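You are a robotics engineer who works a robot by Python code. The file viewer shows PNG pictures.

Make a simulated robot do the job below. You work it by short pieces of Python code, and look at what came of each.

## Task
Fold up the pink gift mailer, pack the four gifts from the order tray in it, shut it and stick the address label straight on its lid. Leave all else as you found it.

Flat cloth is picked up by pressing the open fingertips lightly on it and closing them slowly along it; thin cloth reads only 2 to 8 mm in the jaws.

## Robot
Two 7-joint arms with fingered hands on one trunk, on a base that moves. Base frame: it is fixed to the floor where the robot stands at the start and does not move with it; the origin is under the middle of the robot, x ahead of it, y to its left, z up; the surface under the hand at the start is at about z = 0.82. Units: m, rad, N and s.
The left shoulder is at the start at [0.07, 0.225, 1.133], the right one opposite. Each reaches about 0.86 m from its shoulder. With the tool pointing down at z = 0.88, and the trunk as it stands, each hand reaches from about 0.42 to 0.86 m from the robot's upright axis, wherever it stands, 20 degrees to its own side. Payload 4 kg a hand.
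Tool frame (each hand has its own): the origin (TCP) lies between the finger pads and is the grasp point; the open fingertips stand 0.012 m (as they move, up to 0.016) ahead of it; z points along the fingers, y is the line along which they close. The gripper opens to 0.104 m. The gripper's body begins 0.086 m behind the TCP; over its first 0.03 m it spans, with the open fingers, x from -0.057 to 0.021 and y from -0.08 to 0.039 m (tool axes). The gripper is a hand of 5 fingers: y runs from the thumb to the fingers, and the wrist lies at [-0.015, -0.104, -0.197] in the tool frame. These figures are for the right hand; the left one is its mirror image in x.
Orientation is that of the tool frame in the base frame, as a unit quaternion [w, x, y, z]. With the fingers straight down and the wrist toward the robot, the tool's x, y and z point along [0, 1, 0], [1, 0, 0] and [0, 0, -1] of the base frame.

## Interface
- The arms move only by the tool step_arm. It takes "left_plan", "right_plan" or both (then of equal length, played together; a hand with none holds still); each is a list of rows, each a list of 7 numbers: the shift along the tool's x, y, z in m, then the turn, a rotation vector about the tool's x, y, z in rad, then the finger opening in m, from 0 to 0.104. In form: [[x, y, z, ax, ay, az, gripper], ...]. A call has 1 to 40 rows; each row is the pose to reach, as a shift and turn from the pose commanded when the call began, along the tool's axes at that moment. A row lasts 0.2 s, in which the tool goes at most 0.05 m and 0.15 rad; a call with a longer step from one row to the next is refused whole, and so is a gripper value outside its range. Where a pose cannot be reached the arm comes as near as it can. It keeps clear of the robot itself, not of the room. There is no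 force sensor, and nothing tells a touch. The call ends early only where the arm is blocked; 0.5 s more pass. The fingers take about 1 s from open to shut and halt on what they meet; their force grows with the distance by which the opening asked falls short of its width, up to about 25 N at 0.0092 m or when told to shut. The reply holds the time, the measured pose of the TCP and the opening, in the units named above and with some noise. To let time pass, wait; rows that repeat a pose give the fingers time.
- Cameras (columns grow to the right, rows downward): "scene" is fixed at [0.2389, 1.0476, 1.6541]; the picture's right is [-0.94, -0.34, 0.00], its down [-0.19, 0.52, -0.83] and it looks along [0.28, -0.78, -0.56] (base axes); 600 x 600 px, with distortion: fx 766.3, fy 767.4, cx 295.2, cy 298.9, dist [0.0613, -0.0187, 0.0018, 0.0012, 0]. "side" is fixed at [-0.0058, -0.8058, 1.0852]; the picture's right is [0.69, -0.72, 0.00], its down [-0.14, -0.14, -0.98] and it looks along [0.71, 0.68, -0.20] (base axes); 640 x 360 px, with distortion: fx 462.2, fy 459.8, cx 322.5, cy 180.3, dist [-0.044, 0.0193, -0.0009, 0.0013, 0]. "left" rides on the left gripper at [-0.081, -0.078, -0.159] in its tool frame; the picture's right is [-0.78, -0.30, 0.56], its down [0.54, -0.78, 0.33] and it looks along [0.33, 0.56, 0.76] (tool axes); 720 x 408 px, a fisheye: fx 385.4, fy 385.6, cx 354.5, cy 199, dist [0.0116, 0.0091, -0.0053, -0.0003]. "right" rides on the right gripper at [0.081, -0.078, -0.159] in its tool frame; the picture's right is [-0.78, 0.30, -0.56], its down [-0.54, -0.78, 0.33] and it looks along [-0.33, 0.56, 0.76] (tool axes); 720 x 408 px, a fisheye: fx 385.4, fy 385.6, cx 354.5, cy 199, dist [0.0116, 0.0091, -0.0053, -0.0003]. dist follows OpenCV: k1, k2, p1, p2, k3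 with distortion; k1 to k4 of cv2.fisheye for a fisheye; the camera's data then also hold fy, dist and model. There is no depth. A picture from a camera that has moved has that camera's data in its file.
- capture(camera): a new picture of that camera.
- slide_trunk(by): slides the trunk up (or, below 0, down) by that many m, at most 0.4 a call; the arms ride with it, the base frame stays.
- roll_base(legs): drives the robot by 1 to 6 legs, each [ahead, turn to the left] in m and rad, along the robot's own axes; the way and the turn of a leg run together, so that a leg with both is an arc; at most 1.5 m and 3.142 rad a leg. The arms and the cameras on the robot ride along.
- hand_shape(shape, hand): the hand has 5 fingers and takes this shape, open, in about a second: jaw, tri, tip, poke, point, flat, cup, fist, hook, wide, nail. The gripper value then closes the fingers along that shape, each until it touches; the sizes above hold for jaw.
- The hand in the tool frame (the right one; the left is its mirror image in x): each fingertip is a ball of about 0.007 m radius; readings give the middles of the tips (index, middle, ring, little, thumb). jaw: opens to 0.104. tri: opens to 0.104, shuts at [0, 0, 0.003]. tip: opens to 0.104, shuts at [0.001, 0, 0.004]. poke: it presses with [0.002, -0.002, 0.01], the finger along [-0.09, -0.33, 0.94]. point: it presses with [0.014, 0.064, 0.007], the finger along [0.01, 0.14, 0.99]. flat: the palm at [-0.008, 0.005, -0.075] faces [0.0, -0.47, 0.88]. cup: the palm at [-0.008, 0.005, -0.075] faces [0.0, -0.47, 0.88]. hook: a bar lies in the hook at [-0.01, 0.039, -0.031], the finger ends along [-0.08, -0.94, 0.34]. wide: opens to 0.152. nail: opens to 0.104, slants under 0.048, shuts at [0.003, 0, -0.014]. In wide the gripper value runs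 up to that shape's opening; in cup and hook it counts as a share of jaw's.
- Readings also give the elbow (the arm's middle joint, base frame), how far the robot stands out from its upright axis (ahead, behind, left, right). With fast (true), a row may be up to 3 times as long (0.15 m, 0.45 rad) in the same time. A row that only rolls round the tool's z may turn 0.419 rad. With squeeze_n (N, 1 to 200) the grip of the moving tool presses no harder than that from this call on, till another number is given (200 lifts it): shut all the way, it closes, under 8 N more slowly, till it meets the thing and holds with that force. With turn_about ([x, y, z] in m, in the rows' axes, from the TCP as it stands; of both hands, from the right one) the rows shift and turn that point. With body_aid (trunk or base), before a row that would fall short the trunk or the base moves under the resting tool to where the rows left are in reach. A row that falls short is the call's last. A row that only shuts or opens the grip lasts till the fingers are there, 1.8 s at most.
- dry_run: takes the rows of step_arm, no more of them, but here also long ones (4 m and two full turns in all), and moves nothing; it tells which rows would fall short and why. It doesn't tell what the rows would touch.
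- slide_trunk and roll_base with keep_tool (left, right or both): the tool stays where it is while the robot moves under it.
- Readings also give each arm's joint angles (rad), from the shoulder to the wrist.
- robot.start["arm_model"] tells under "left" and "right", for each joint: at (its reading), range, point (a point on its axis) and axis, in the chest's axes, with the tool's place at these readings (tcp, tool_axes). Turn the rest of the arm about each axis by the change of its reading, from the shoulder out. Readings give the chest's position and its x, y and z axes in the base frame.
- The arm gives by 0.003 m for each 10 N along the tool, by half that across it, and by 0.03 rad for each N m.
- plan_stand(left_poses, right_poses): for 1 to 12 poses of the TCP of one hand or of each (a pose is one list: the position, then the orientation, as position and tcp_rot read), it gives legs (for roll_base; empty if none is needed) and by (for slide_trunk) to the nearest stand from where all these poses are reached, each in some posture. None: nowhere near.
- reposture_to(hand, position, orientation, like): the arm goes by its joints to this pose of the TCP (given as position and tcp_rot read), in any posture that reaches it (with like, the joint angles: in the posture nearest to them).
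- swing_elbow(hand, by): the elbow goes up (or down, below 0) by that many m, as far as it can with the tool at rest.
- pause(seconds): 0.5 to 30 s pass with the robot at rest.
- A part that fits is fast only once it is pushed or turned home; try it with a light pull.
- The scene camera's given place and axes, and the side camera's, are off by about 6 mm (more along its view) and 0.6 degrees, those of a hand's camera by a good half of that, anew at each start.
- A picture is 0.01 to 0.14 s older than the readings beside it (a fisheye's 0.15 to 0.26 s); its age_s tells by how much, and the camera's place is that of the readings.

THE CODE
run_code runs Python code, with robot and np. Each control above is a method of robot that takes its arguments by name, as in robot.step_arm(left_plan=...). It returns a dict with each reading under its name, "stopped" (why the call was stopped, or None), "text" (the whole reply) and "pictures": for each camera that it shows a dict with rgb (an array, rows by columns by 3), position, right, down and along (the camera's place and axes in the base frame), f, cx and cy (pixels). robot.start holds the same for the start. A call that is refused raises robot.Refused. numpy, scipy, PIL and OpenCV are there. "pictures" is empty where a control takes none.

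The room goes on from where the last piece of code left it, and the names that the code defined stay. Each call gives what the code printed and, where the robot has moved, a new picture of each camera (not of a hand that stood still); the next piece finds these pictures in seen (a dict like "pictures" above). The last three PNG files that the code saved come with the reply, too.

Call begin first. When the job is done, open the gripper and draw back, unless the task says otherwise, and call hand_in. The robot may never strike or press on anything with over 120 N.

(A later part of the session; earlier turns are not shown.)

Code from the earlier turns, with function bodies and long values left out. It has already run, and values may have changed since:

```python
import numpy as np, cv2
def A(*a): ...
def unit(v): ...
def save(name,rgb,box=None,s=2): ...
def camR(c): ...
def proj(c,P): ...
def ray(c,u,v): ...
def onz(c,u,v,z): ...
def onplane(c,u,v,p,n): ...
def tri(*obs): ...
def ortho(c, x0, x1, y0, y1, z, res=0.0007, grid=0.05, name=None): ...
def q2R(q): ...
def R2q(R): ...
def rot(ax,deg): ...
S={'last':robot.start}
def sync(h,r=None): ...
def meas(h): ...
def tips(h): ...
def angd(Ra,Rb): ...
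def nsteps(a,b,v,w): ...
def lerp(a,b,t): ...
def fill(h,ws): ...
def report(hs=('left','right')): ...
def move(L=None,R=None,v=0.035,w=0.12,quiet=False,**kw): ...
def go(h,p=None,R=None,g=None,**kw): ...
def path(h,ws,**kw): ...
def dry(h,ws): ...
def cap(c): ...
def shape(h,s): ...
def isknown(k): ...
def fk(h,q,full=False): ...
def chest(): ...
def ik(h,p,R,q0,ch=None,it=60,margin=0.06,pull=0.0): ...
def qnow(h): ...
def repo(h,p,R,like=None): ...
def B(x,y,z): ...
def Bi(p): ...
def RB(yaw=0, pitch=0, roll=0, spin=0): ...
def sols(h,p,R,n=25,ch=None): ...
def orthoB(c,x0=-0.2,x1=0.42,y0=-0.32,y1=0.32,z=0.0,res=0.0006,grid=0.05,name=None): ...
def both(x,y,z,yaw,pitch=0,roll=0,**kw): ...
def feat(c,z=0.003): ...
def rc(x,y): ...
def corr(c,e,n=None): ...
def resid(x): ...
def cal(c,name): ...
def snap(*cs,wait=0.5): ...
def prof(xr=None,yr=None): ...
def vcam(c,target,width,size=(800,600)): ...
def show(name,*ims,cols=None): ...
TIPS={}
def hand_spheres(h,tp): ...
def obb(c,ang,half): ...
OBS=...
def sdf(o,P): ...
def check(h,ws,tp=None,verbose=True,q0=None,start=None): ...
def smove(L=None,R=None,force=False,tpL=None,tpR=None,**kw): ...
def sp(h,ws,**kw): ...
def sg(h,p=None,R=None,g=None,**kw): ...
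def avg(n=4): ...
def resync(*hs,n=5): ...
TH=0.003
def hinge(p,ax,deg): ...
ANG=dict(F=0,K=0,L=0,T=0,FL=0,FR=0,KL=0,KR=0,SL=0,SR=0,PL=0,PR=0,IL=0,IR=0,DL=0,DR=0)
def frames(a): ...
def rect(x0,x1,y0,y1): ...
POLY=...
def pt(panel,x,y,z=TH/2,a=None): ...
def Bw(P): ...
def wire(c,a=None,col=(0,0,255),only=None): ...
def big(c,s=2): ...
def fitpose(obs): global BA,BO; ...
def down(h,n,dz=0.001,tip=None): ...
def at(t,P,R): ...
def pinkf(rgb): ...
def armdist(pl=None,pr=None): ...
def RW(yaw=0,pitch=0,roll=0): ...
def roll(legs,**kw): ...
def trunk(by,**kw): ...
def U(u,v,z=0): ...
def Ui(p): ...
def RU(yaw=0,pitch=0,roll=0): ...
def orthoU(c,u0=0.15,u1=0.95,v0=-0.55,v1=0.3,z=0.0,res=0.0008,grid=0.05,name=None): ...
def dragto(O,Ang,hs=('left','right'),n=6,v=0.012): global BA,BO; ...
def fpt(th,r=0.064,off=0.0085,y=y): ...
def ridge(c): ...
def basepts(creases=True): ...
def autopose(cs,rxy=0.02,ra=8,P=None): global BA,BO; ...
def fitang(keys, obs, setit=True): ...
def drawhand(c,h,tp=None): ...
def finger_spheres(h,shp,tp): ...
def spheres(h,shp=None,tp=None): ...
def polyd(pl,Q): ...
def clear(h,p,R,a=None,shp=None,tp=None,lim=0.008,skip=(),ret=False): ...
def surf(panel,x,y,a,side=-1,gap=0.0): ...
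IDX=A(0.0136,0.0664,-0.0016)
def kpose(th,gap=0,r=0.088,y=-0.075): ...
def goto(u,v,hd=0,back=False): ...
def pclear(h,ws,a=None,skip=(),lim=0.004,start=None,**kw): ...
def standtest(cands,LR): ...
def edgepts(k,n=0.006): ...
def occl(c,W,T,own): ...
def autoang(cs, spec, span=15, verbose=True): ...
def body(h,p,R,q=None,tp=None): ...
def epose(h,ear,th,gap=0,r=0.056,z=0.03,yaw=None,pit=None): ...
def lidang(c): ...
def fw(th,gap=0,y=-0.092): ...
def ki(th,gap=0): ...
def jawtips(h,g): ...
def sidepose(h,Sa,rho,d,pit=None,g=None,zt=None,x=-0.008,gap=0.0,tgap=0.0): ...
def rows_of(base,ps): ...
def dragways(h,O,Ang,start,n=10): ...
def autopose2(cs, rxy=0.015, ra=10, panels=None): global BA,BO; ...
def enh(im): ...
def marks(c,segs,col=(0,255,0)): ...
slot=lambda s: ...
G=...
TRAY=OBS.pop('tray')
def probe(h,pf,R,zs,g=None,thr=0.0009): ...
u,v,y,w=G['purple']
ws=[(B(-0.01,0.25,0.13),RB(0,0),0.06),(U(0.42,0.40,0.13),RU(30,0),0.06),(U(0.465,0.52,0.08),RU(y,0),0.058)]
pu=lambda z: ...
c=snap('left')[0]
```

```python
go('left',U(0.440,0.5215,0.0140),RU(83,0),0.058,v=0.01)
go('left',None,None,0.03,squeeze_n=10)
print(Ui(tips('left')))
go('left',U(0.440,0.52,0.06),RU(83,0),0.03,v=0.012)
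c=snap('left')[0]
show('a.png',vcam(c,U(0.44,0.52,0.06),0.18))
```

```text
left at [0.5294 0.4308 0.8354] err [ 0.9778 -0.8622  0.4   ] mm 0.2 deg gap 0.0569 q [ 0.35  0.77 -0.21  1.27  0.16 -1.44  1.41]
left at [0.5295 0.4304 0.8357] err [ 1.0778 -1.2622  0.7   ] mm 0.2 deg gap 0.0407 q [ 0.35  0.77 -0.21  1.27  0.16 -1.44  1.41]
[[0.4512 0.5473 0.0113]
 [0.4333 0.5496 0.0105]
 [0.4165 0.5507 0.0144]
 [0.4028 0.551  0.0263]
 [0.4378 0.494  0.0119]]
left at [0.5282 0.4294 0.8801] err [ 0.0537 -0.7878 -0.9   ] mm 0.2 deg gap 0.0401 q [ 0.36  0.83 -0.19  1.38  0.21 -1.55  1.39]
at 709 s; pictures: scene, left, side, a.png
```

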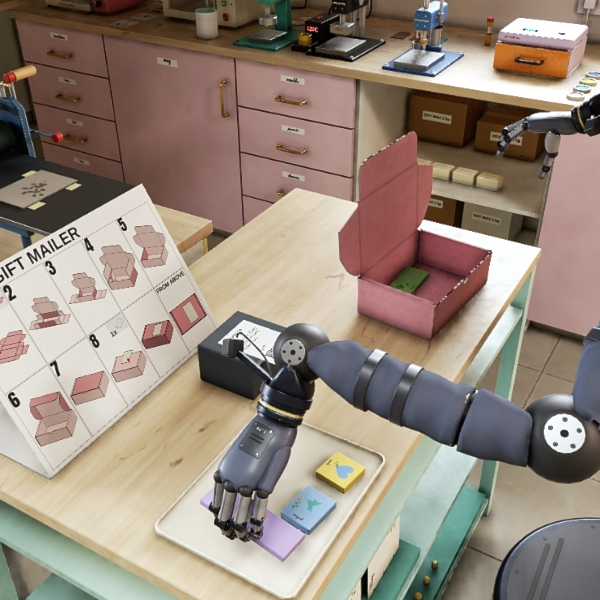

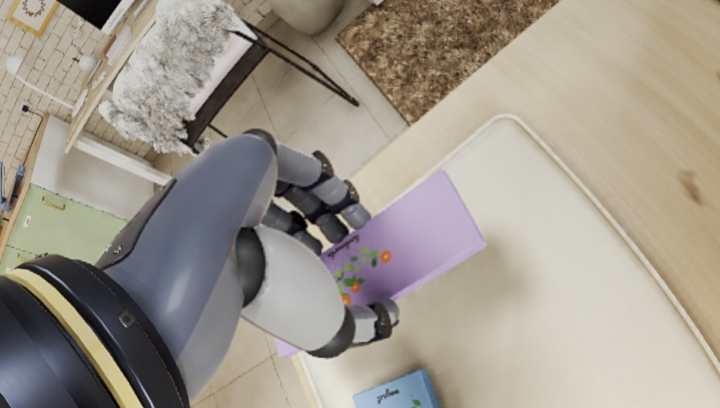

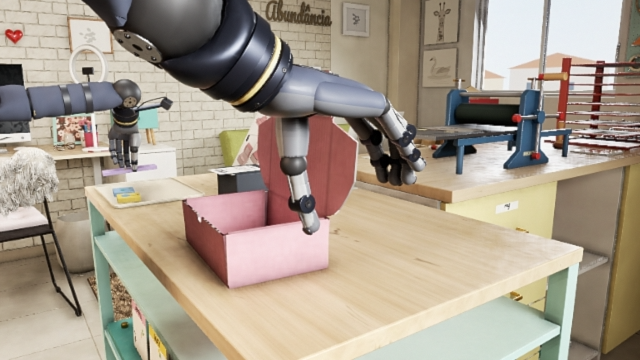

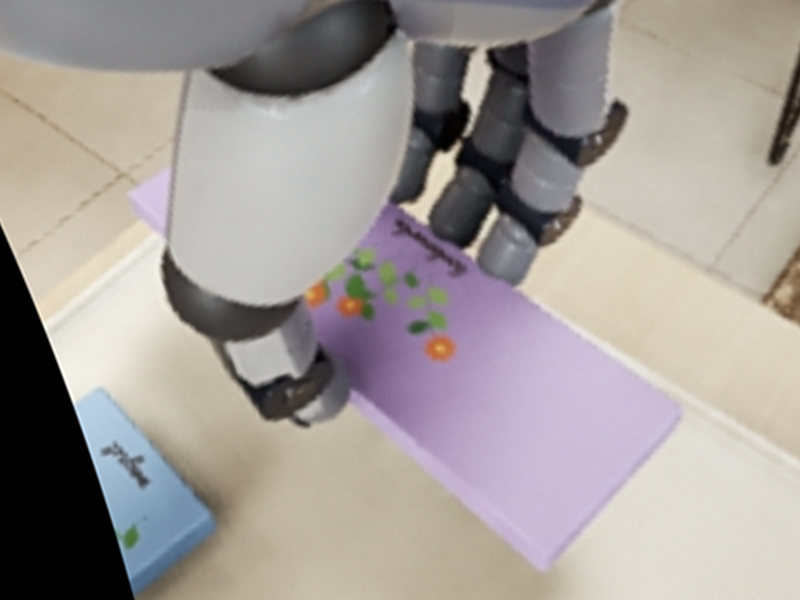

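```python
ws=[(U(0.44,0.40,0.09),RU(30,0),0.03),(B(-0.02,0.27,0.115),RB(2,0),0.03),(B(-0.02,-0.004,0.115),RB(2,0),0.03),(B(-0.022,-0.004,0.06),RB(2,0),0.03)]
print(pclear('left',ws,a=ANG))
sp('left',ws,v=0.025,w=0.09)
c=snap('left')[0]; print(Bi(meas('left')[0]))
for X in (-0.022,-0.025): print(clear('left',B(X,0,0.015),RB(2,0),ANG,tp=jawtips('left',0.052)))
orthoB(c,-0.1,0.1,-0.14,0.14,z=0.013,res=0.0004,name='a.png')
```

```text
9
left at [ 0.4084 -0.2258  0.8818] err [-0.0178 -0.0382  0.8   ] mm 0.2 deg gap 0.0401 q [ 0.58  0.01 -1.04  1.63 -0.02 -1.54  0.98]
[-0.0219 -0.0056  0.0601]
[(1.0, 'base', 'tip1'), (4.0, 'table', 'tip1'), (6.1, 'F', 'thmp')]
[(1.0, 'base', 'tip1'), (3.1, 'F', 'thmp'), (4.0, 'table', 'tip1')]
at 718 s; pictures: scene, left, side, a.png
```

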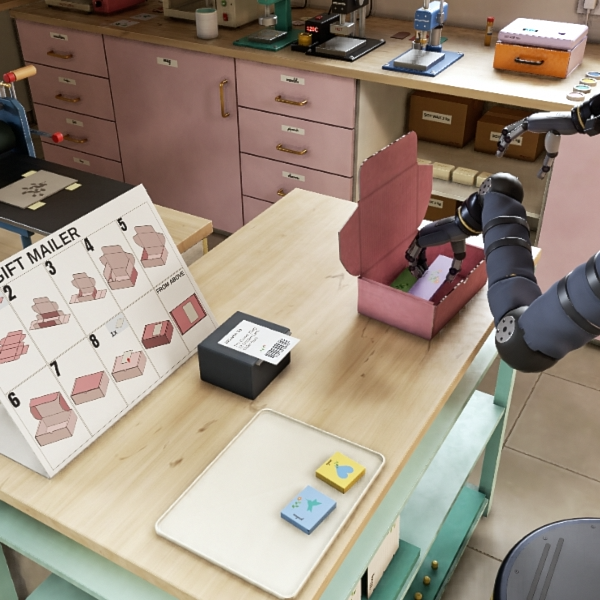

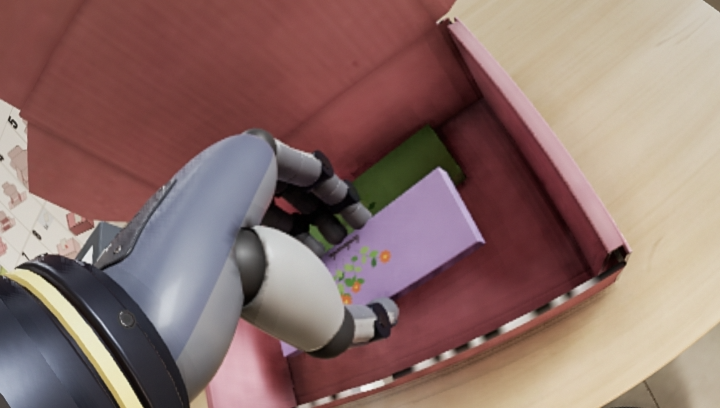

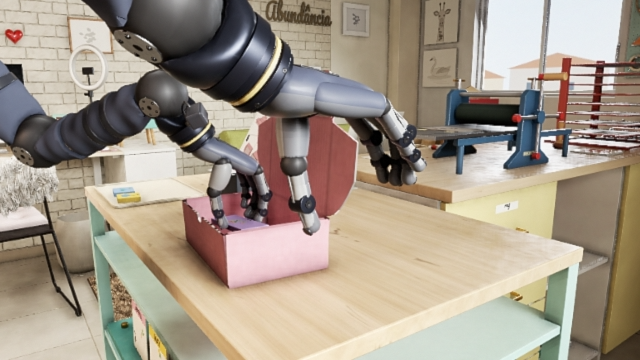

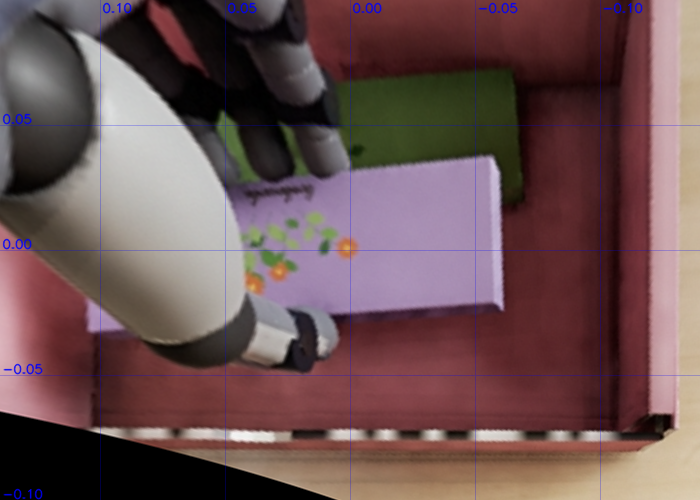

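```python
go('left',B(-0.023,-0.004,0.026),RB(2,0),0.03,v=0.015)
S['last']=robot.pause(seconds=0.5); m=Bi(meas('left')[0]); print(m); dz=m[2]-0.026
go('left',B(-0.023,-0.004,0.0150-dz),RB(2,0),0.03,v=0.008)
S['last']=robot.pause(seconds=0.5); print(Bi(meas('left')[0]))
go('left',None,None,0.051)
path('left',[(B(-0.022,-0.004,0.04),RB(2,0),0.051),(B(-0.01,0.03,0.13),RB(0,0),0.065)],v=0.015)
c,cs=snap('left','scene')
autopose2([c,cs],0.008,2,panels=['base','F','SL','SR','K','L'])
orthoB(c,-0.1,0.1,-0.14,0.14,z=0.012,res=0.0004,name='a.png')
```

```text
left at [ 0.4077 -0.2271  0.8482] err [ 0.2423 -1.6179  1.2   ] mm 0.2 deg gap 0.0401 q [ 0.54  0.02 -1.06  1.56 -0.05 -1.45  1.  ]
[-0.0224 -0.0056  0.0274]
left at [ 0.407  -0.227   0.8428] err [-0.4577 -1.5179  8.2   ] mm 0.7 deg gap 0.0375 q [ 0.53  0.02 -1.07  1.54 -0.07 -1.42  1.01]
[-0.0229 -0.0053  0.022 ]
left at [ 0.4067 -0.2263  0.8376] err [-0.7577 -0.8179  3.    ] mm 0.5 deg gap 0.0511 q [ 0.53  0.02 -1.07  1.54 -0.07 -1.42  1.01]
left at [ 0.4294 -0.1976  0.9543] err [-0.0466 -1.1263  3.3   ] mm 0.2 deg gap 0.0633 q [ 0.68  0.07 -0.95  1.77  0.11 -1.68  0.87]
pose moved [1.5 0.9] mm -0.2 deg score 3.36 (median 2.53) u,v [ 0.4668 -0.1442] rel table -5.8
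at 725 s; pictures: scene, left, side, a.png
```

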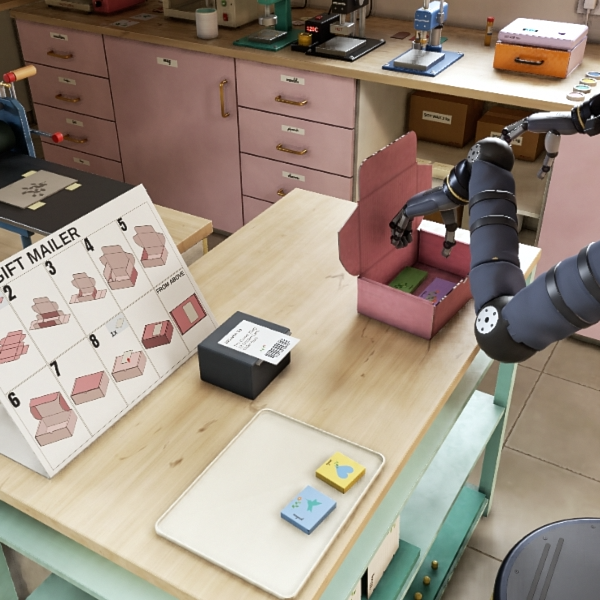

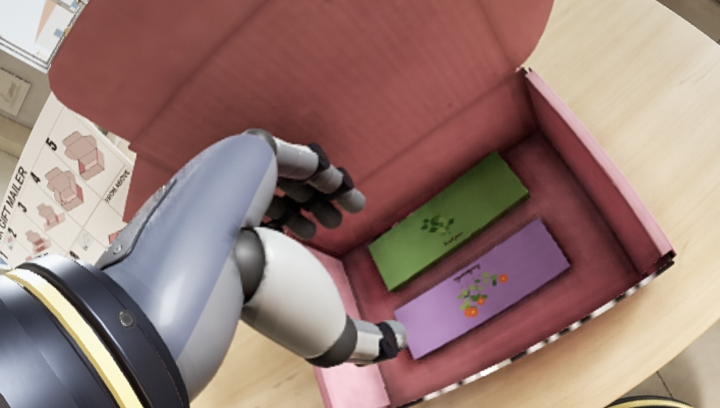

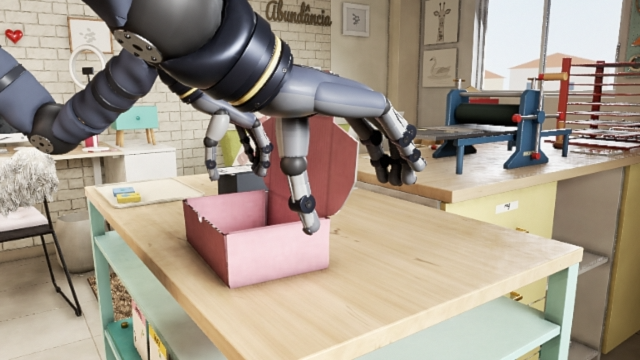

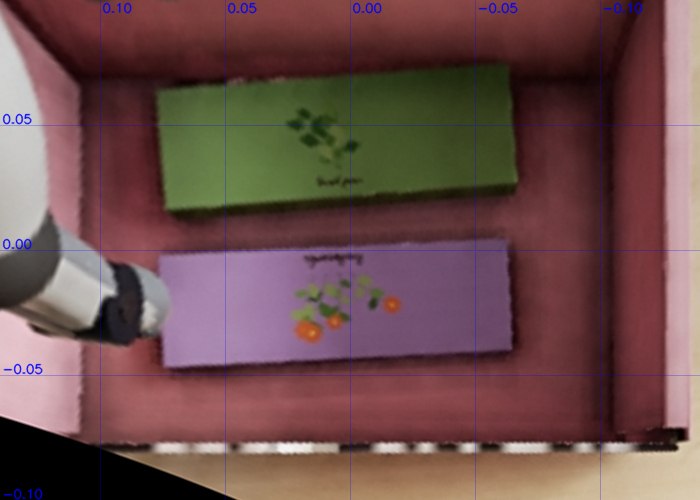

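```python
u,v,y,w=G['blue']
R=RU(y,0); off=R@A(-0.003,0,0)
pu=lambda z:U(u,v,z)+off
ws=[(B(-0.01,0.27,0.13),RB(0,0),0.065),(pu(0.09),R,0.064),(pu(0.03),R,0.064)]
print(pclear('left',ws,a=ANG))
sp('left',ws)
c=snap('left')[0]; m=meas('left')[0]; print(Ui(m),m-pu(0.03))
orthoU(c,0.32,0.48,0.30,0.52,z=0.0135,res=0.0003,grid=0.01,name='a.png')
```

```text
9
left at [0.4652 0.3541 0.85  ] err [ 0.3491 -1.0803 -1.    ] mm 0.5 deg gap 0.0636 q [-0.2   1.26 -0.18  1.6   1.34 -0.57 -0.14]
[0.3923 0.4338 0.0292] [ 0.0005 -0.001  -0.0008]
at 730 s; pictures: scene, left, side, a.png
```

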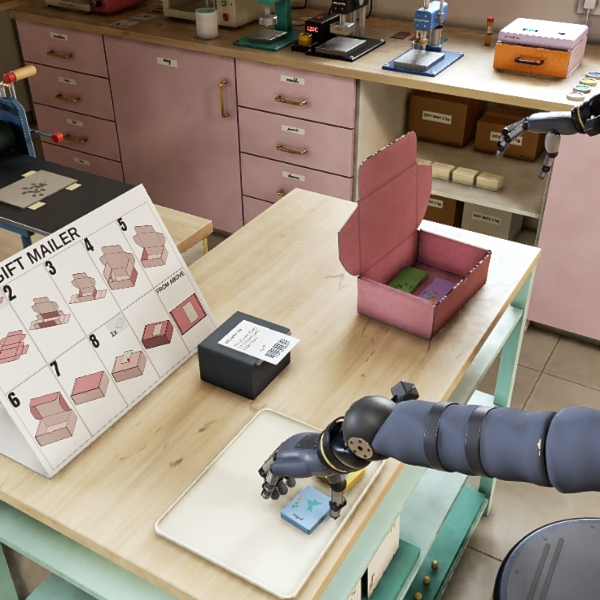

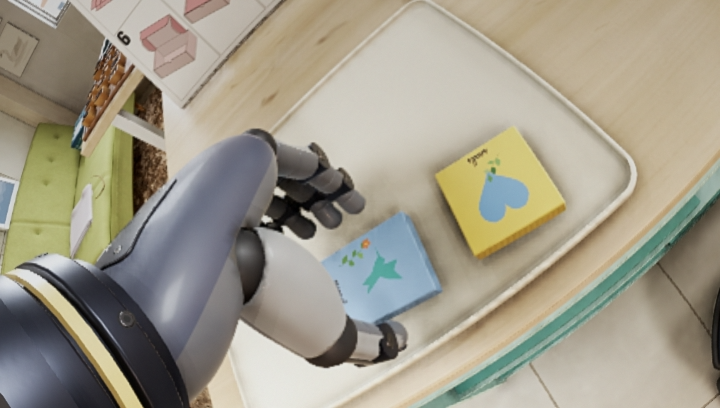

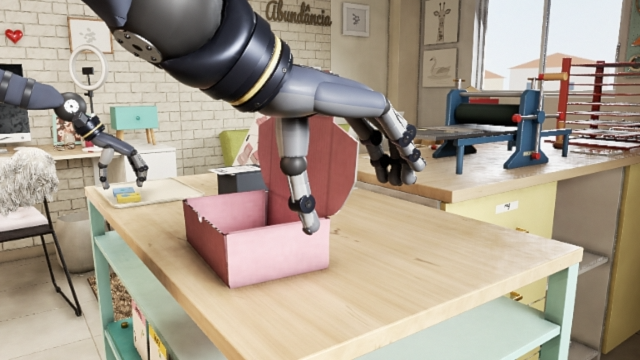

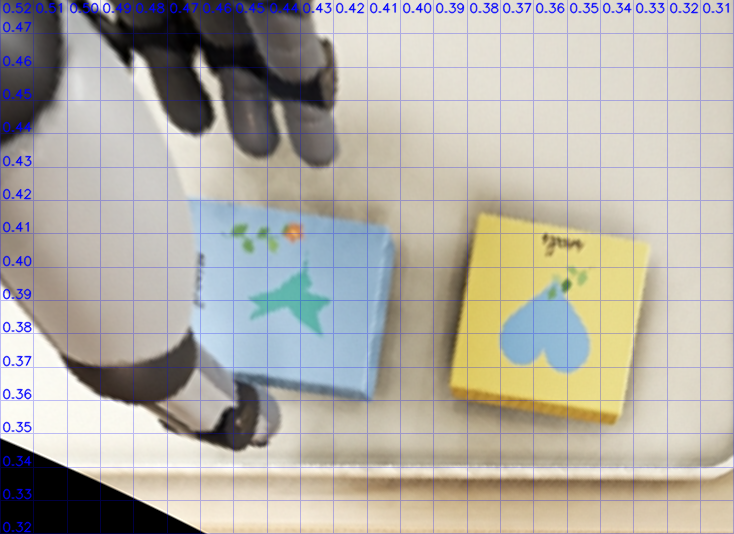

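```python
def lower(h,pf,R,z1,z2,g):
    go(h,pf(z1),R,g,v=0.012,quiet=True); S['last']=robot.pause(seconds=0.5)
    e=meas(h)[0]-pf(z1)
    go(h,pf(z2)-e*A(0.7,0.7,0.7),R,g,v=0.008,quiet=True); S['last']=robot.pause(seconds=0.5)
    print('err',np.round((meas(h)[0]-pf(z2))*1000,1))
lower('left',pu,R,0.021,0.0145,0.064)
go('left',None,None,0.03,squeeze_n=10)
print(Ui(tips('left')))
go('left',pu(0.06),R,0.03,v=0.012)
c=snap('left')[0]
show('a.png',vcam(c,pu(0.055),0.16))
```

```text
err [ 0.4 -0.3  1.1]
left at [0.4655 0.3551 0.8365] err [ 0.8235 -0.6265  1.42  ] mm 0.5 deg gap 0.0437 q [-0.18  1.23 -0.2   1.56  1.33 -0.56 -0.18]
[[0.4203 0.4241 0.0109]
 [0.4225 0.442  0.0118]
 [0.425  0.4586 0.0152]
 [0.424  0.4725 0.0268]
 [0.361  0.4384 0.0129]]
left at [0.4663 0.3537 0.8823] err [ 1.4491 -1.4803  1.3   ] mm 0.5 deg gap 0.0434 q [-0.28  1.36 -0.1   1.66  1.38 -0.56 -0.08]
at 735 s; pictures: scene, left, side, a.png
```

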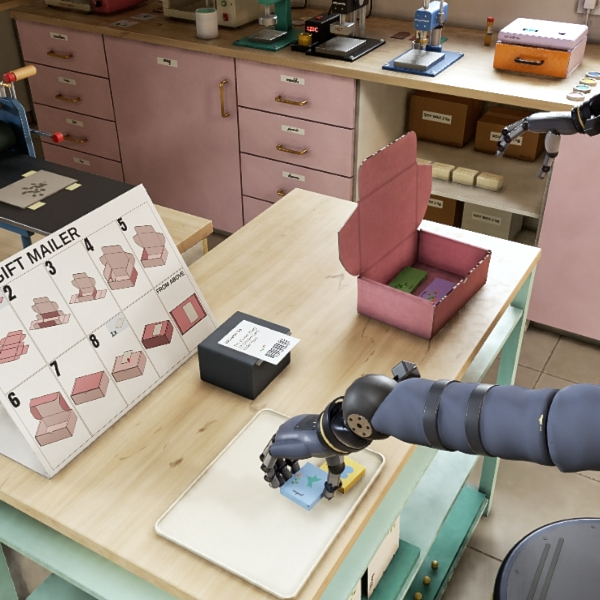

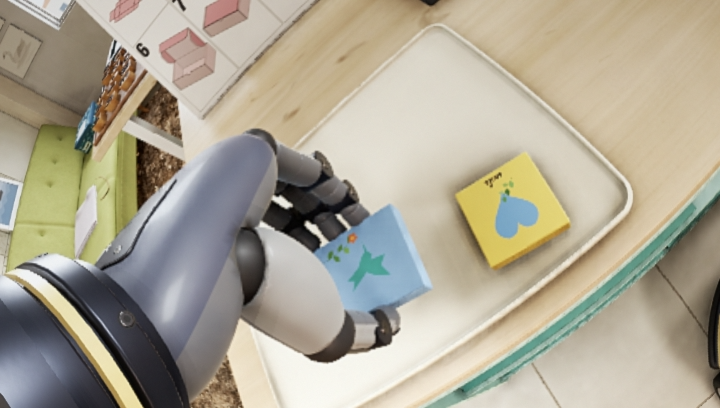

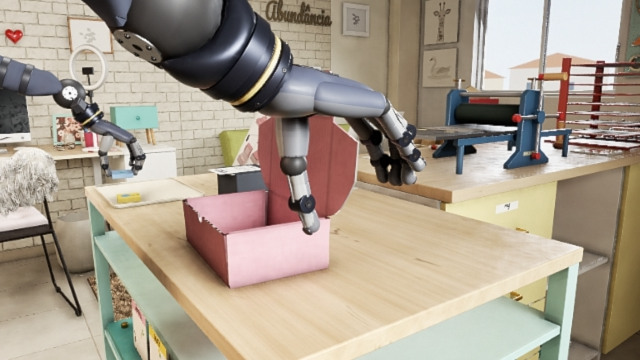

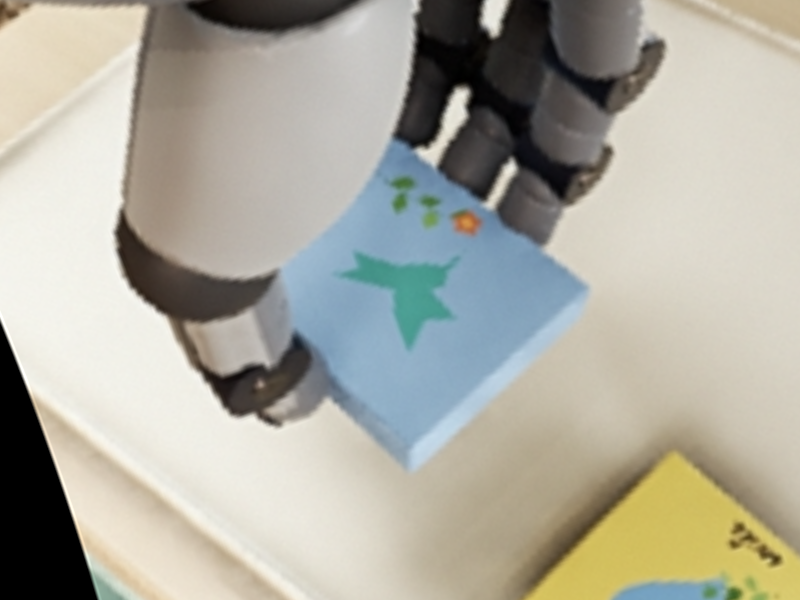

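```python
def put(X,Y,z,gopen,yaw=2):
    Rb=RB(yaw,0)
    ws=[(U(0.43,0.30,0.11),RU(-5,0),0.03),(B(-0.01,0.25,0.115),Rb,0.03),(B(-0.005,Y,0.115),Rb,0.03),(B(X,Y,0.05),Rb,0.03)]
    d=pclear('left',ws,a=ANG); print(d, clear('left',B(X,Y,z),Rb,ANG,tp=jawtips('left',gopen)))
    assert d>3
    sp('left',ws,v=0.028,w=0.09)
    lower('left',lambda zz:B(X,Y,zz),Rb,z+0.012,z,0.03)
    go('left',None,None,gopen)
    path('left',[(B(X,Y,z+0.025),Rb,gopen),(B(-0.01,0.03,0.13),RB(0,0),0.065)],v=0.015)
    c,cs=snap('left','scene')
    autopose2([c,cs],0.008,2,panels=['base','F','SL','SR','K','L'])
    orthoB(c,-0.1,0.1,-0.14,0.14,z=0.022,res=0.0004,name='a.png')
put(0.008,-0.033,0.0255,0.058)
```

```text
9 []
left at [ 0.4303 -0.2639  0.8737] err [-0.3555 -2.3944  2.7   ] mm 0.3 deg gap 0.0434 q [ 0.78 -0.02 -1.22  1.42  0.14 -1.44  1.14]
err [-0.7 -0.3  2.9]
left at [ 0.4301 -0.262   0.8493] err [ 0.3156 -1.9605  3.92  ] mm 0.3 deg gap 0.0582 q [ 0.74 -0.02 -1.24  1.38  0.11 -1.38  1.15]
left at [ 0.4319 -0.1985  0.9536] err [ 0.6941 -2.5131  2.6   ] mm 0.4 deg gap 0.0646 q [ 0.82  0.15 -1.11  1.76  0.26 -1.64  1.04]
pose moved [-1.7 -0.9] mm -0.1 deg score 3.19 (median 2.43) u,v [ 0.4651 -0.1449] rel table -5.9
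at 748 s; pictures: scene, left, side, a.png
```

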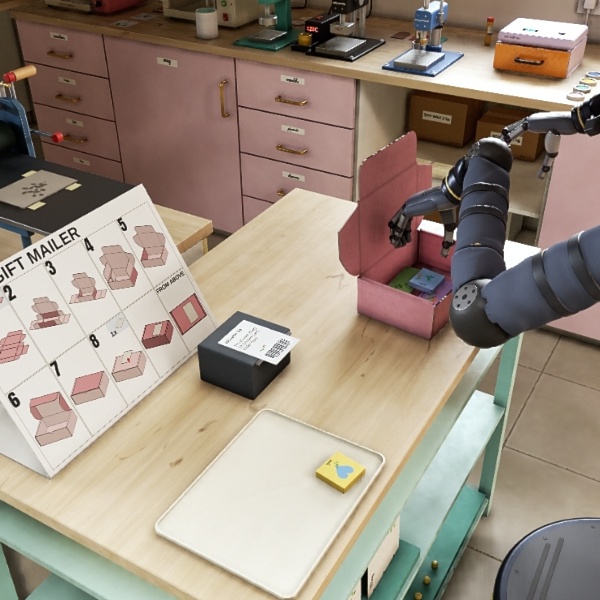

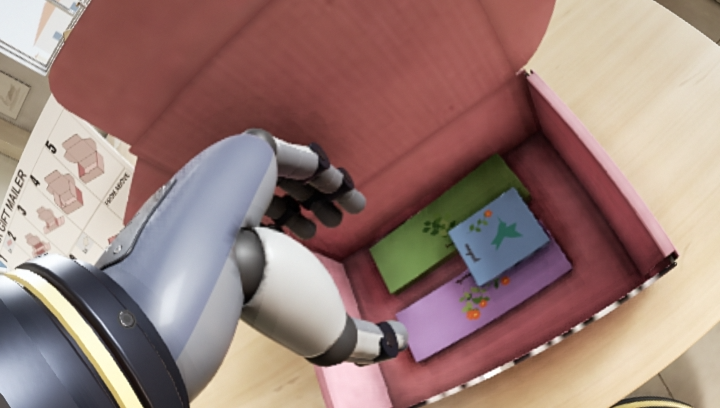

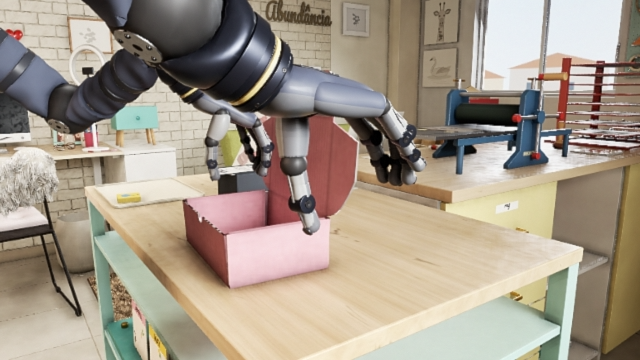

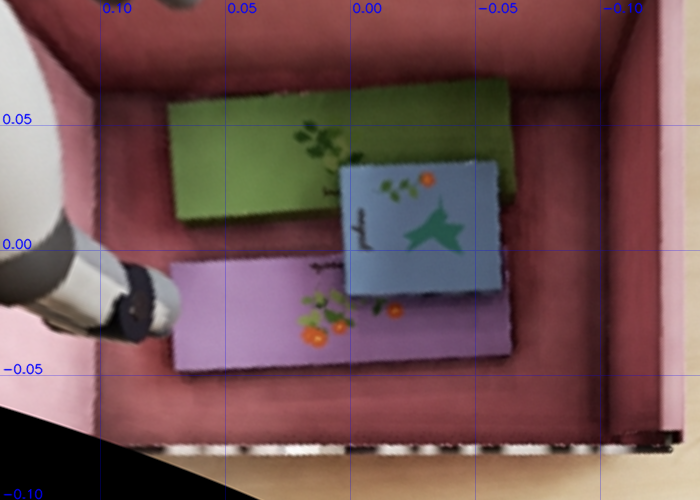

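```python
u,v,y,w=G['yellow']; u=0.3865; v=0.3552
R=RU(y,0); off=R@A(-0.004,0.001,0)
pu=lambda z:U(u,v,z)+off
ws=[(B(-0.01,0.27,0.13),RB(0,0),0.065),(pu(0.09),R,0.064),(pu(0.032),R,0.064)]
print(pclear('left',ws,a=ANG))
sp('left',ws)
lower('left',pu,R,0.027,0.022,0.064)
print(Ui(tips('left')))
c=snap('left')[0]
show('a.png',vcam(c,pu(0.012),0.16))
```

```text
9
left at [0.4449 0.272  0.8535] err [ 0.1273 -1.9454  0.5   ] mm 0.4 deg gap 0.0645 q [ 0.25  1.41 -0.83  1.83  0.9  -0.45  0.49]
err [ 0.6 -0.4 -0.4]
[[0.4247 0.3381 0.0175]
 [0.4274 0.3541 0.0175]
 [0.4304 0.3718 0.0207]
 [0.4332 0.3859 0.0327]
 [0.3473 0.3567 0.0193]]
at 755 s; pictures: scene, left, side, a.png
```

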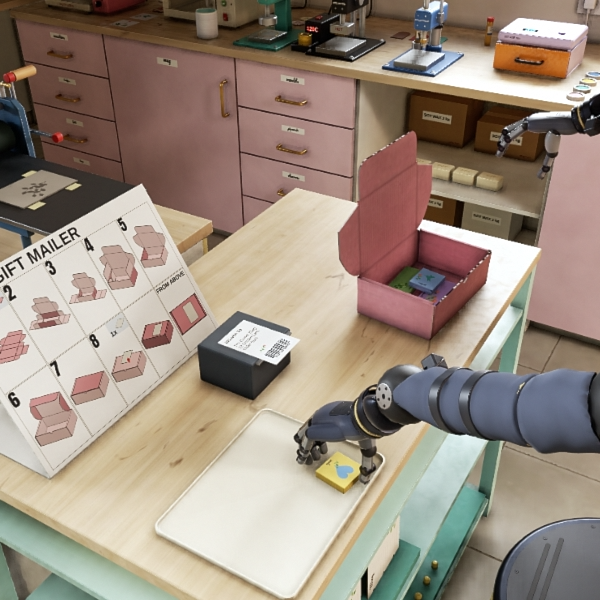

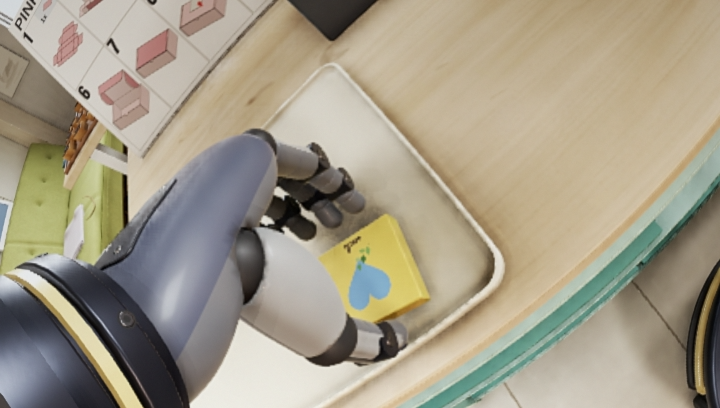

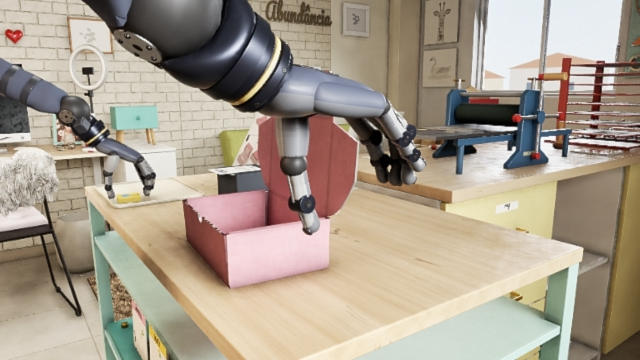

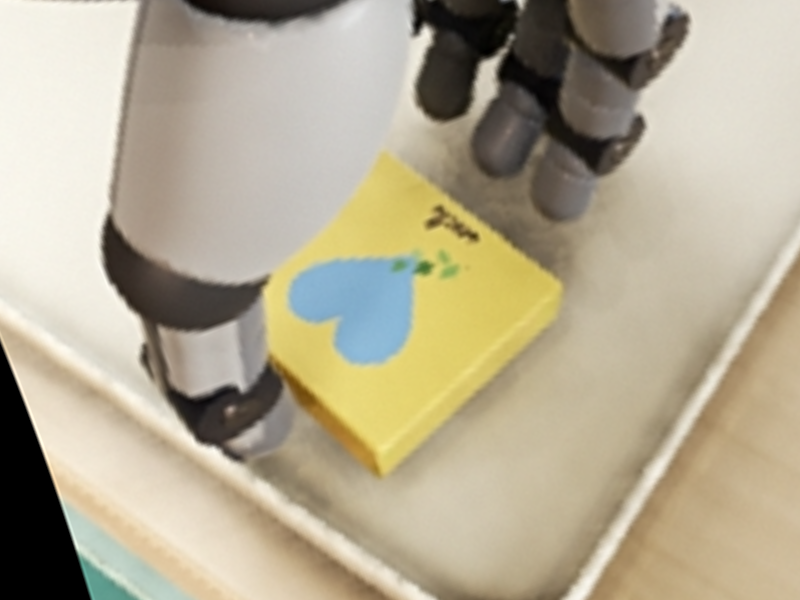

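```python
off=R@A(-0.003,0.0045,0)
lower('left',pu,R,0.020,0.0148,0.064)
print(Ui(tips('left')))
go('left',None,None,0.03,squeeze_n=10)
print(Ui(tips('left')))
go('left',pu(0.06)+R@A(0,0.003,0),R,0.03,v=0.012)
c=snap('left')[0]
show('a.png',vcam(c,pu(0.055),0.16))
```

```text
err [-0.1  1.   1.2]
[[0.4274 0.3398 0.0119]
 [0.43   0.3557 0.0119]
 [0.433  0.3734 0.0151]
 [0.4358 0.3875 0.0271]
 [0.35   0.3584 0.0137]]
left at [0.4482 0.2748 0.8369] err [ 0.1487 -0.005   1.17  ] mm 0.4 deg gap 0.0467 q [ 0.24  1.37 -0.84  1.78  0.9  -0.43  0.47]
[[0.4186 0.3415 0.0121]
 [0.4214 0.3581 0.0118]
 [0.4242 0.3742 0.0157]
 [0.4237 0.39   0.0276]
 [0.3588 0.3572 0.0126]]
left at [0.4521 0.2723 0.8816] err [ 0.891  -0.2944  0.6   ] mm 0.4 deg gap 0.046 q [ 0.29  1.44 -0.81  1.86  0.98 -0.5   0.45]
at 760 s; pictures: scene, left, side, a.png
```

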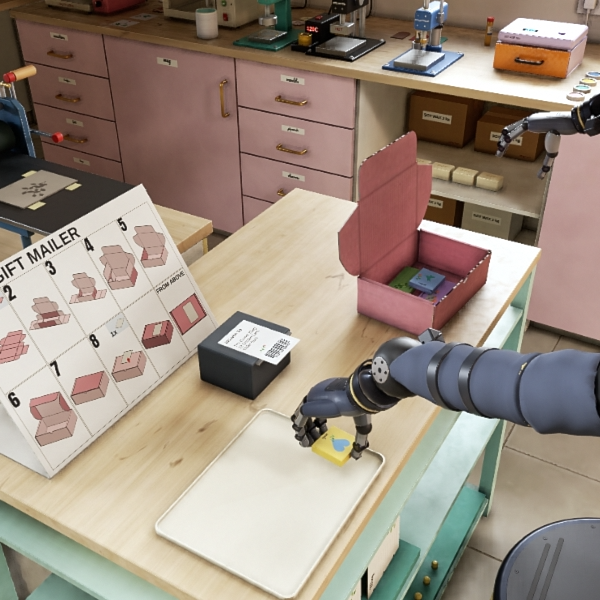

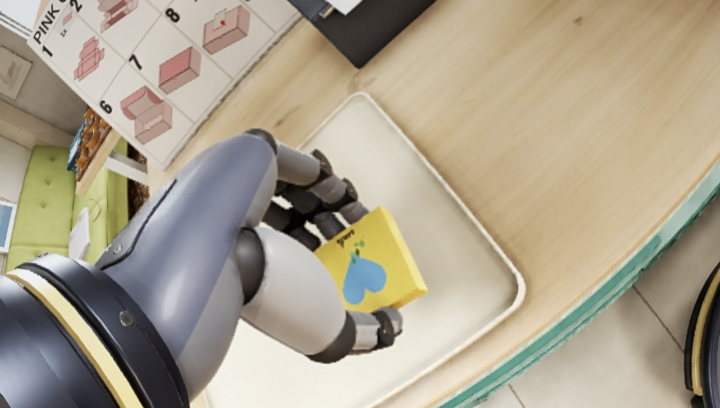

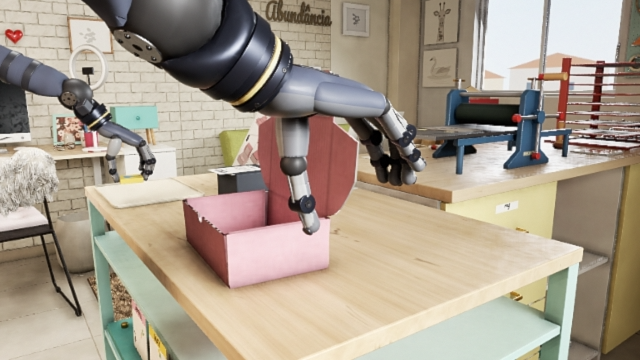

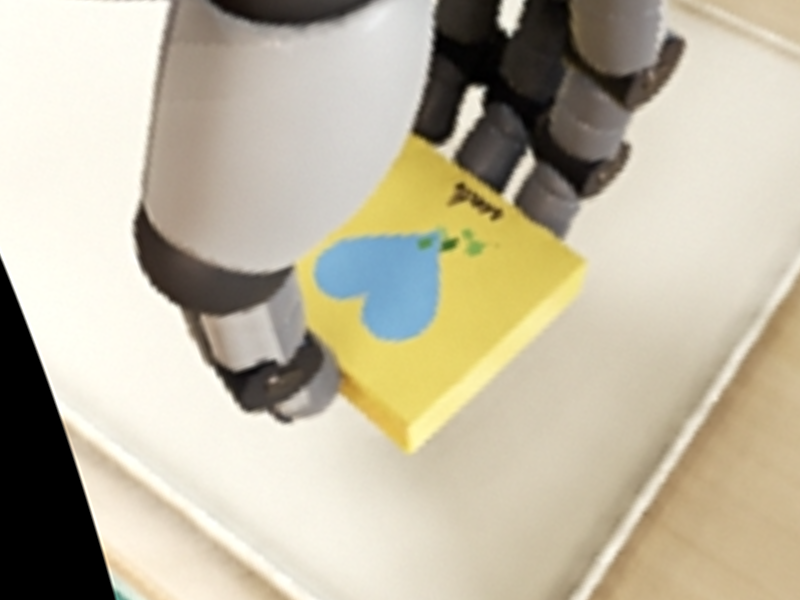

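```python
put(0.006,0.036,0.0285,0.060)
OBS['tray']=TRAY
```

```text
9 []
left at [ 0.4483 -0.1983  0.8744] err [ 1.826  -3.1515  3.4   ] mm 0.2 deg gap 0.0459 q [ 0.74  0.15 -1.16  1.59  0.17 -1.43  1.07]
err [0.9 0.5 0.4]
left at [ 0.4475 -0.1946  0.85  ] err [ 1.6042 -1.5175  1.55  ] mm 0.2 deg gap 0.059 q [ 0.7   0.16 -1.17  1.55  0.14 -1.38  1.08]
left at [ 0.4285 -0.1957  0.9517] err [-0.9281  0.6477  0.7   ] mm 0.3 deg gap 0.0651 q [ 0.82  0.16 -1.11  1.78  0.26 -1.64  1.05]
pose moved [0.4 1.1] mm 0.1 deg score 3.27 (median 2.50) u,v [ 0.4656 -0.1439] rel table -5.8
at 772 s; pictures: scene, left, side, a.png
```

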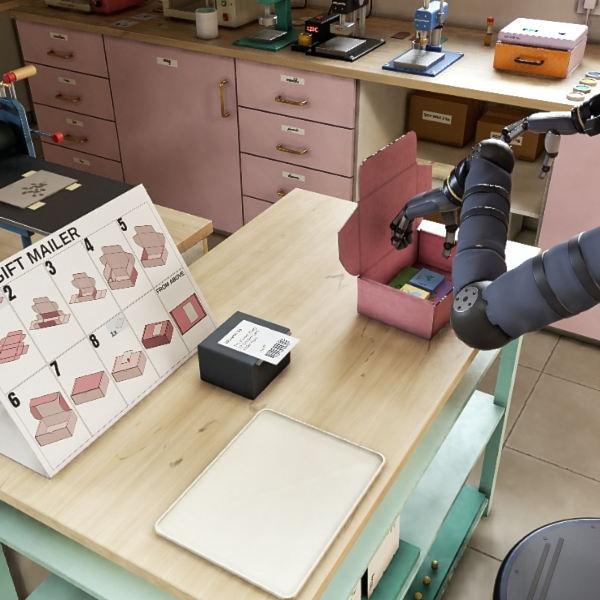

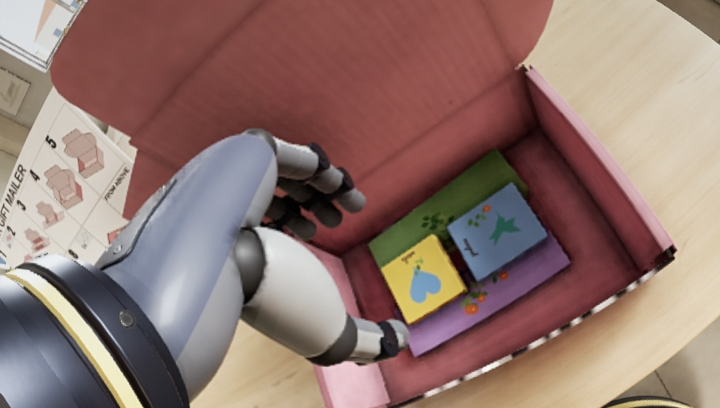

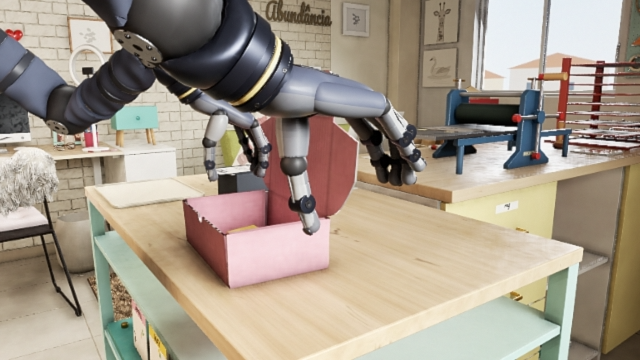

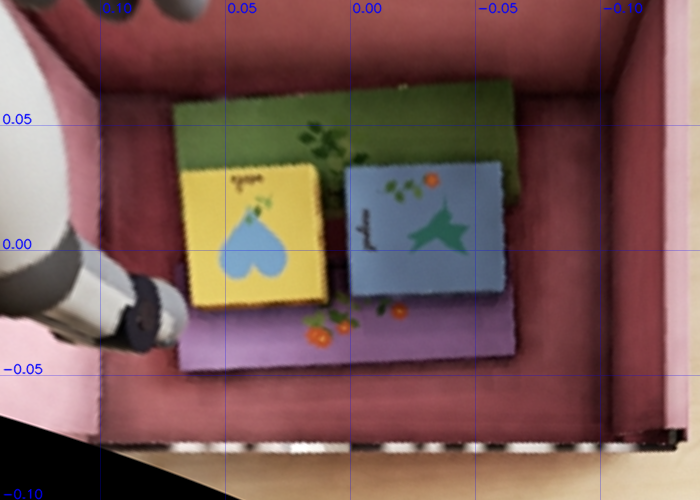

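```python
for k in ['L','T','DL','DR','K','F','PL','IL']: print(k,np.round(A(POLY[k]),4).tolist())
print(TH)
for a in [dict(),dict(L=90,T=90,DL=90,DR=90,K=90)]:
    print(a)
    for pn,x,yy in [('L',0.1525,0),('L',0.3,0),('T',0.301,0),('T',0.368,0),('DL',0.24,0.172)]:
        print(pn,x,yy,np.round(pt(pn,x,yy,0.0015,{**ANG,**a}),4))
print(TIPS)
for s in spheres('right','jaw',jawtips('right',0.06)): print(np.round(s[0],4),round(s[1],4),s[2])
```

```text
L [[0.1512, -0.1064], [0.2996, -0.1064], [0.2996, 0.1064], [0.1512, 0.1064]]
T [[0.2996, -0.1015], [0.35, -0.1015], [0.362, -0.096], [0.367, -0.085], [0.367, 0.085], [0.362, 0.096], [0.35, 0.1015], [0.2996, 0.1015]]
DL [[0.153, 0.1064], [0.156, 0.122], [0.168, 0.14], [0.19, 0.158], [0.215, 0.172], [0.269, 0.172], [0.292, 0.1064]]
DR [[0.153, -0.1064], [0.156, -0.122], [0.168, -0.14], [0.19, -0.158], [0.215, -0.172], [0.269, -0.172], [0.292, -0.1064]]
K [[0.0765, -0.1147], [0.1512, -0.1147], [0.1512, 0.1147], [0.0765, 0.1147]]
F [[-0.0765, -0.1147], [-0.1515, -0.1147], [-0.1515, -0.01], [-0.1425, -0.004], [-0.1425, 0.004], [-0.1515, 0.01], [-0.1515, 0.1147], [-0.0765, 0.1147]]
PL [[-0.073, 0.1928], [0.073, 0.1928], [0.073, 0.1998], [-0.073, 0.1998]]
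IL [[-0.073, 0.1998], [0.073, 0.1998], [0.07, 0.2725], [-0.07, 0.2725]]
0.003
{}
L 0.1525 0 [0.0815 0.     0.0773]
L 0.3 0 [0.0892 0.     0.2246]
T 0.301 0 [0.0893 0.     0.2256]
T 0.368 0 [0.0928 0.     0.2925]
DL 0.24 0.172 [0.0861 0.172  0.1647]
{'L': 90, 'T': 90, 'DL': 90, 'DR': 90, 'K': 90}
L 0.1525 0 [0.0752 0.     0.0762]
L 0.3 0 [-0.0723  0.      0.0762]
T 0.301 0 [-0.0719  0.      0.0748]
T 0.368 0 [-0.0719  0.      0.0078]
DL 0.24 0.172 [-0.0123  0.1064  0.0106]
{}
[-0.015 -0.104 -0.197] 0.05 wrist
[ 0.004 -0.036 -0.078] 0.019 thumb0
[ 0.085 -0.083 -0.168] 0.024 cam
[ 0.01   0.033 -0.078] 0.012 knuckle
[-0.01   0.033 -0.078] 0.012 knuckle
[-0.028  0.029 -0.078] 0.012 knuckle
[-0.044  0.022 -0.08 ] 0.012 knuckle
[0.006  0.037  0.0034] 0.007 tip0
[-0.011  0.037  0.004] 0.007 tip1
[-0.0276  0.038   0.    ] 0.007 tip2
[-0.0426  0.0371 -0.016 ] 0.007 tip3
[ 0.     -0.038   0.0024] 0.007 tip4
[ 0.004  0.012 -0.088] 0.018 palm
[ 0.004 -0.012 -0.103] 0.02 palm
[ 0.004 -0.034 -0.118] 0.021 palm
[-0.016  0.012 -0.088] 0.018 palm
[-0.016 -0.012 -0.103] 0.02 palm
[-0.016 -0.034 -0.118] 0.021 palm
[-0.036  0.012 -0.088] 0.018 palm
[-0.036 -0.012 -0.103] 0.02 palm
[-0.036 -0.034 -0.118] 0.021 palm
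[-0.015 -0.062 -0.141] 0.038 cuff
[-0.015 -0.08  -0.165] 0.04 cuff
[ 0.045 -0.085 -0.168] 0.01 cam
[ 0.009   0.0387 -0.0579] 0.009 f0a
[ 0.008   0.0445 -0.0378] 0.009 f0pip
[ 0.0074  0.0436 -0.0259] 0.008 f0b
[ 0.0068  0.0427 -0.014 ] 0.008 f0dip
[-0.0102  0.0409 -0.0578] 0.009 f1a
[-0.0105  0.0487 -0.0377] 0.009 f1pip
[-0.0106  0.0472 -0.0257] 0.008 f1b
[-0.0108  0.0456 -0.0137] 0.008 f1dip
[-0.0279  0.0387 -0.0594] 0.009 f2a
[-0.0278  0.0484 -0.0407] 0.009 f2pip
[-0.0277  0.0474 -0.0291] 0.008 f2b
[-0.0277  0.0463 -0.0176] 0.008 f2dip
[-0.0436  0.0324 -0.0656] 0.009 f3a
[-0.0433  0.0428 -0.0511] 0.009 f3pip
[-0.0431  0.0429 -0.0414] 0.008 f3b
[-0.0429  0.043  -0.0316] 0.008 f3dip
[ 0.     -0.0391 -0.0189] 0.009 thip
[ 0.     -0.0385 -0.0083] 0.0075 thb
[ 0.     -0.0387 -0.049 ] 0.011 thmp
[ 0.     -0.0389 -0.034 ] 0.009 tha
[ 0.002  -0.0344 -0.0635] 0.016 thenar
at 772 s; pictures: none, as the robot has not moved
```

```python
def dpose(h,th,gap=0,r=0.052,x=0.238,a=None,yaw=None,pit=None):
    n='DL' if h=='left' else 'DR'; s=1 if h=='left' else -1
    if yaw is None: yaw=-s*np.interp(th,[0,90,145],[98,82,62])
    if pit is None: pit=np.interp(th,[0,90,145],[35,35,38])
    I=IDX*A(1 if h=='right' else -1,1,1)
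    return at(I,surf(n,x,s*(0.1064+r),{**(a or {}),n:th},gap=gap),RB(yaw,pit))
def tpose(h,T=0,Y=0.06,r=0.022,pit=None,a=None):
    aa={**ANG,**(a or {}),'T':T}
    P=Bw(pt('T',0.2996+r,Y,0.0015,aa))
    if pit is None: pit=T+aa['L']+aa['K']-90
    return at(A(0,0,0.0035),P,RB(0,pit))
print(Bi(dpose('left',0)[0]),Bi(surf('DL',0.238,0.1584,{'DL':0})),Bi(surf('DL',0.238,0.1584,{'DL':90})))
cu=Ui(chest()[0]); print(cu,S['last']['trunk travel left (down, up)'])
Lf=[dpose('left',t) for t in (0,45,90,135)]; Rf=[dpose('right',t) for t in (0,45,90,135)]
up=lambda p,d:(p[0]+A(0,0,d),p[1])
Rs=[up(tpose('right',0,0.06),0.075),tpose('right',0,0.06)]; Ls=[up(tpose('left',0,-0.06),0.075),tpose('left',0,-0.06)]
for (u,v) in [(cu[0],cu[1]),(-0.055,-0.14),(0.0,-0.14),(-0.1,-0.14)]:
  for dz in (0.1,0.17):
    print(round(u,3),round(v,3),dz)
    standtest([(dz,u-cu[0],v-cu[1])],{'left':Lf,'right':Rs})
    standtest([(dz,u-cu[0],v-cu[1])],{'left':Ls,'right':Rf})
```

```text
[0.1154 0.2095 0.1229] [0.0945 0.1584 0.1623] [0.0341 0.1149 0.1654]
[-0.0538 -0.0769  0.4481] [-0.764, 0.176]
-0.054 -0.077 0.1
(0.1, np.float64(0.0), np.float64(0.0))  left err 0.079 margin 0.02 elbowz 0.26 right err 0.000 margin 0.36 elbowz 0.42
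(0.1, np.float64(0.0), np.float64(0.0))  left err 0.000 margin 0.25 elbowz 0.44 right err 0.057 margin 0.36 elbowz 0.36
-0.054 -0.077 0.17
(0.17, np.float64(0.0), np.float64(0.0))  left err 0.116 margin 0.18 elbowz 0.33 right err 0.000 margin 0.45 elbowz 0.44
(0.17, np.float64(0.0), np.float64(0.0))  left err 0.000 margin 0.22 elbowz 0.46 right err 0.087 margin 0.42 elbowz 0.38
-0.055 -0.14 0.1
(0.1, np.float64(-0.0012289353422355737), np.float64(-0.06309640706982206))  left err 0.086 margin 0.02 elbowz 0.27 right err 0.000 margin 0.36 elbowz 0.43
(0.1, np.float64(-0.0012289353422355737), np.float64(-0.06309640706982206))  left err 0.000 margin 0.43 elbowz 0.43 right err 0.039 margin 0.42 elbowz 0.34
-0.055 -0.14 0.17
(0.17, np.float64(-0.0012289353422355737), np.float64(-0.06309640706982206))  left err 0.126 margin 0.25 elbowz 0.34 right err 0.000 margin 0.45 elbowz 0.45
(0.17, np.float64(-0.0012289353422355737), np.float64(-0.06309640706982206))  left err 0.000 margin 0.41 elbowz 0.45 right err 0.070 margin 0.18 elbowz 0.37
0.0 -0.14 0.1
(0.1, np.float64(0.05377106465776443), np.float64(-0.06309640706982206))  left err 0.056 margin 0.32 elbowz 0.25 right err 0.000 margin 0.24 elbowz 0.42
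(0.1, np.float64(0.05377106465776443), np.float64(-0.06309640706982206))  left err 0.000 margin 0.36 elbowz 0.42 right err 0.000 margin 0.40 elbowz 0.35
0.0 -0.14 0.17
(0.17, np.float64(0.05377106465776443), np.float64(-0.06309640706982206))  left err 0.086 margin 0.40 elbowz 0.32 right err 0.000 margin 0.32 elbowz 0.43
(0.17, np.float64(0.05377106465776443), np.float64(-0.06309640706982206))  left err 0.000 margin 0.44 elbowz 0.43 right err 0.028 margin 0.02 elbowz 0.38
-0.1 -0.14 0.1
(0.1, np.float64(-0.04622893534223558), np.float64(-0.06309640706982206))  left err 0.126 margin 0.02 elbowz 0.29 right err 0.000 margin 0.43 elbowz 0.43
(0.1, np.float64(-0.04622893534223558), np.float64(-0.06309640706982206))  left err 0.000 margin 0.36 elbowz 0.44 right err 0.072 margin 0.03 elbowz 0.34
-0.1 -0.14 0.17
(0.17, np.float64(-0.04622893534223558), np.float64(-0.06309640706982206))  left err 0.151 margin 0.03 elbowz 0.41 right err 0.000 margin 0.39 elbowz 0.46
(0.17, np.float64(-0.04622893534223558), np.float64(-0.06309640706982206))  left err 0.000 margin 0.32 elbowz 0.47 right err 0.091 margin 0.04 elbowz 0.38
at 772 s; pictures: none, as the robot has not moved
```

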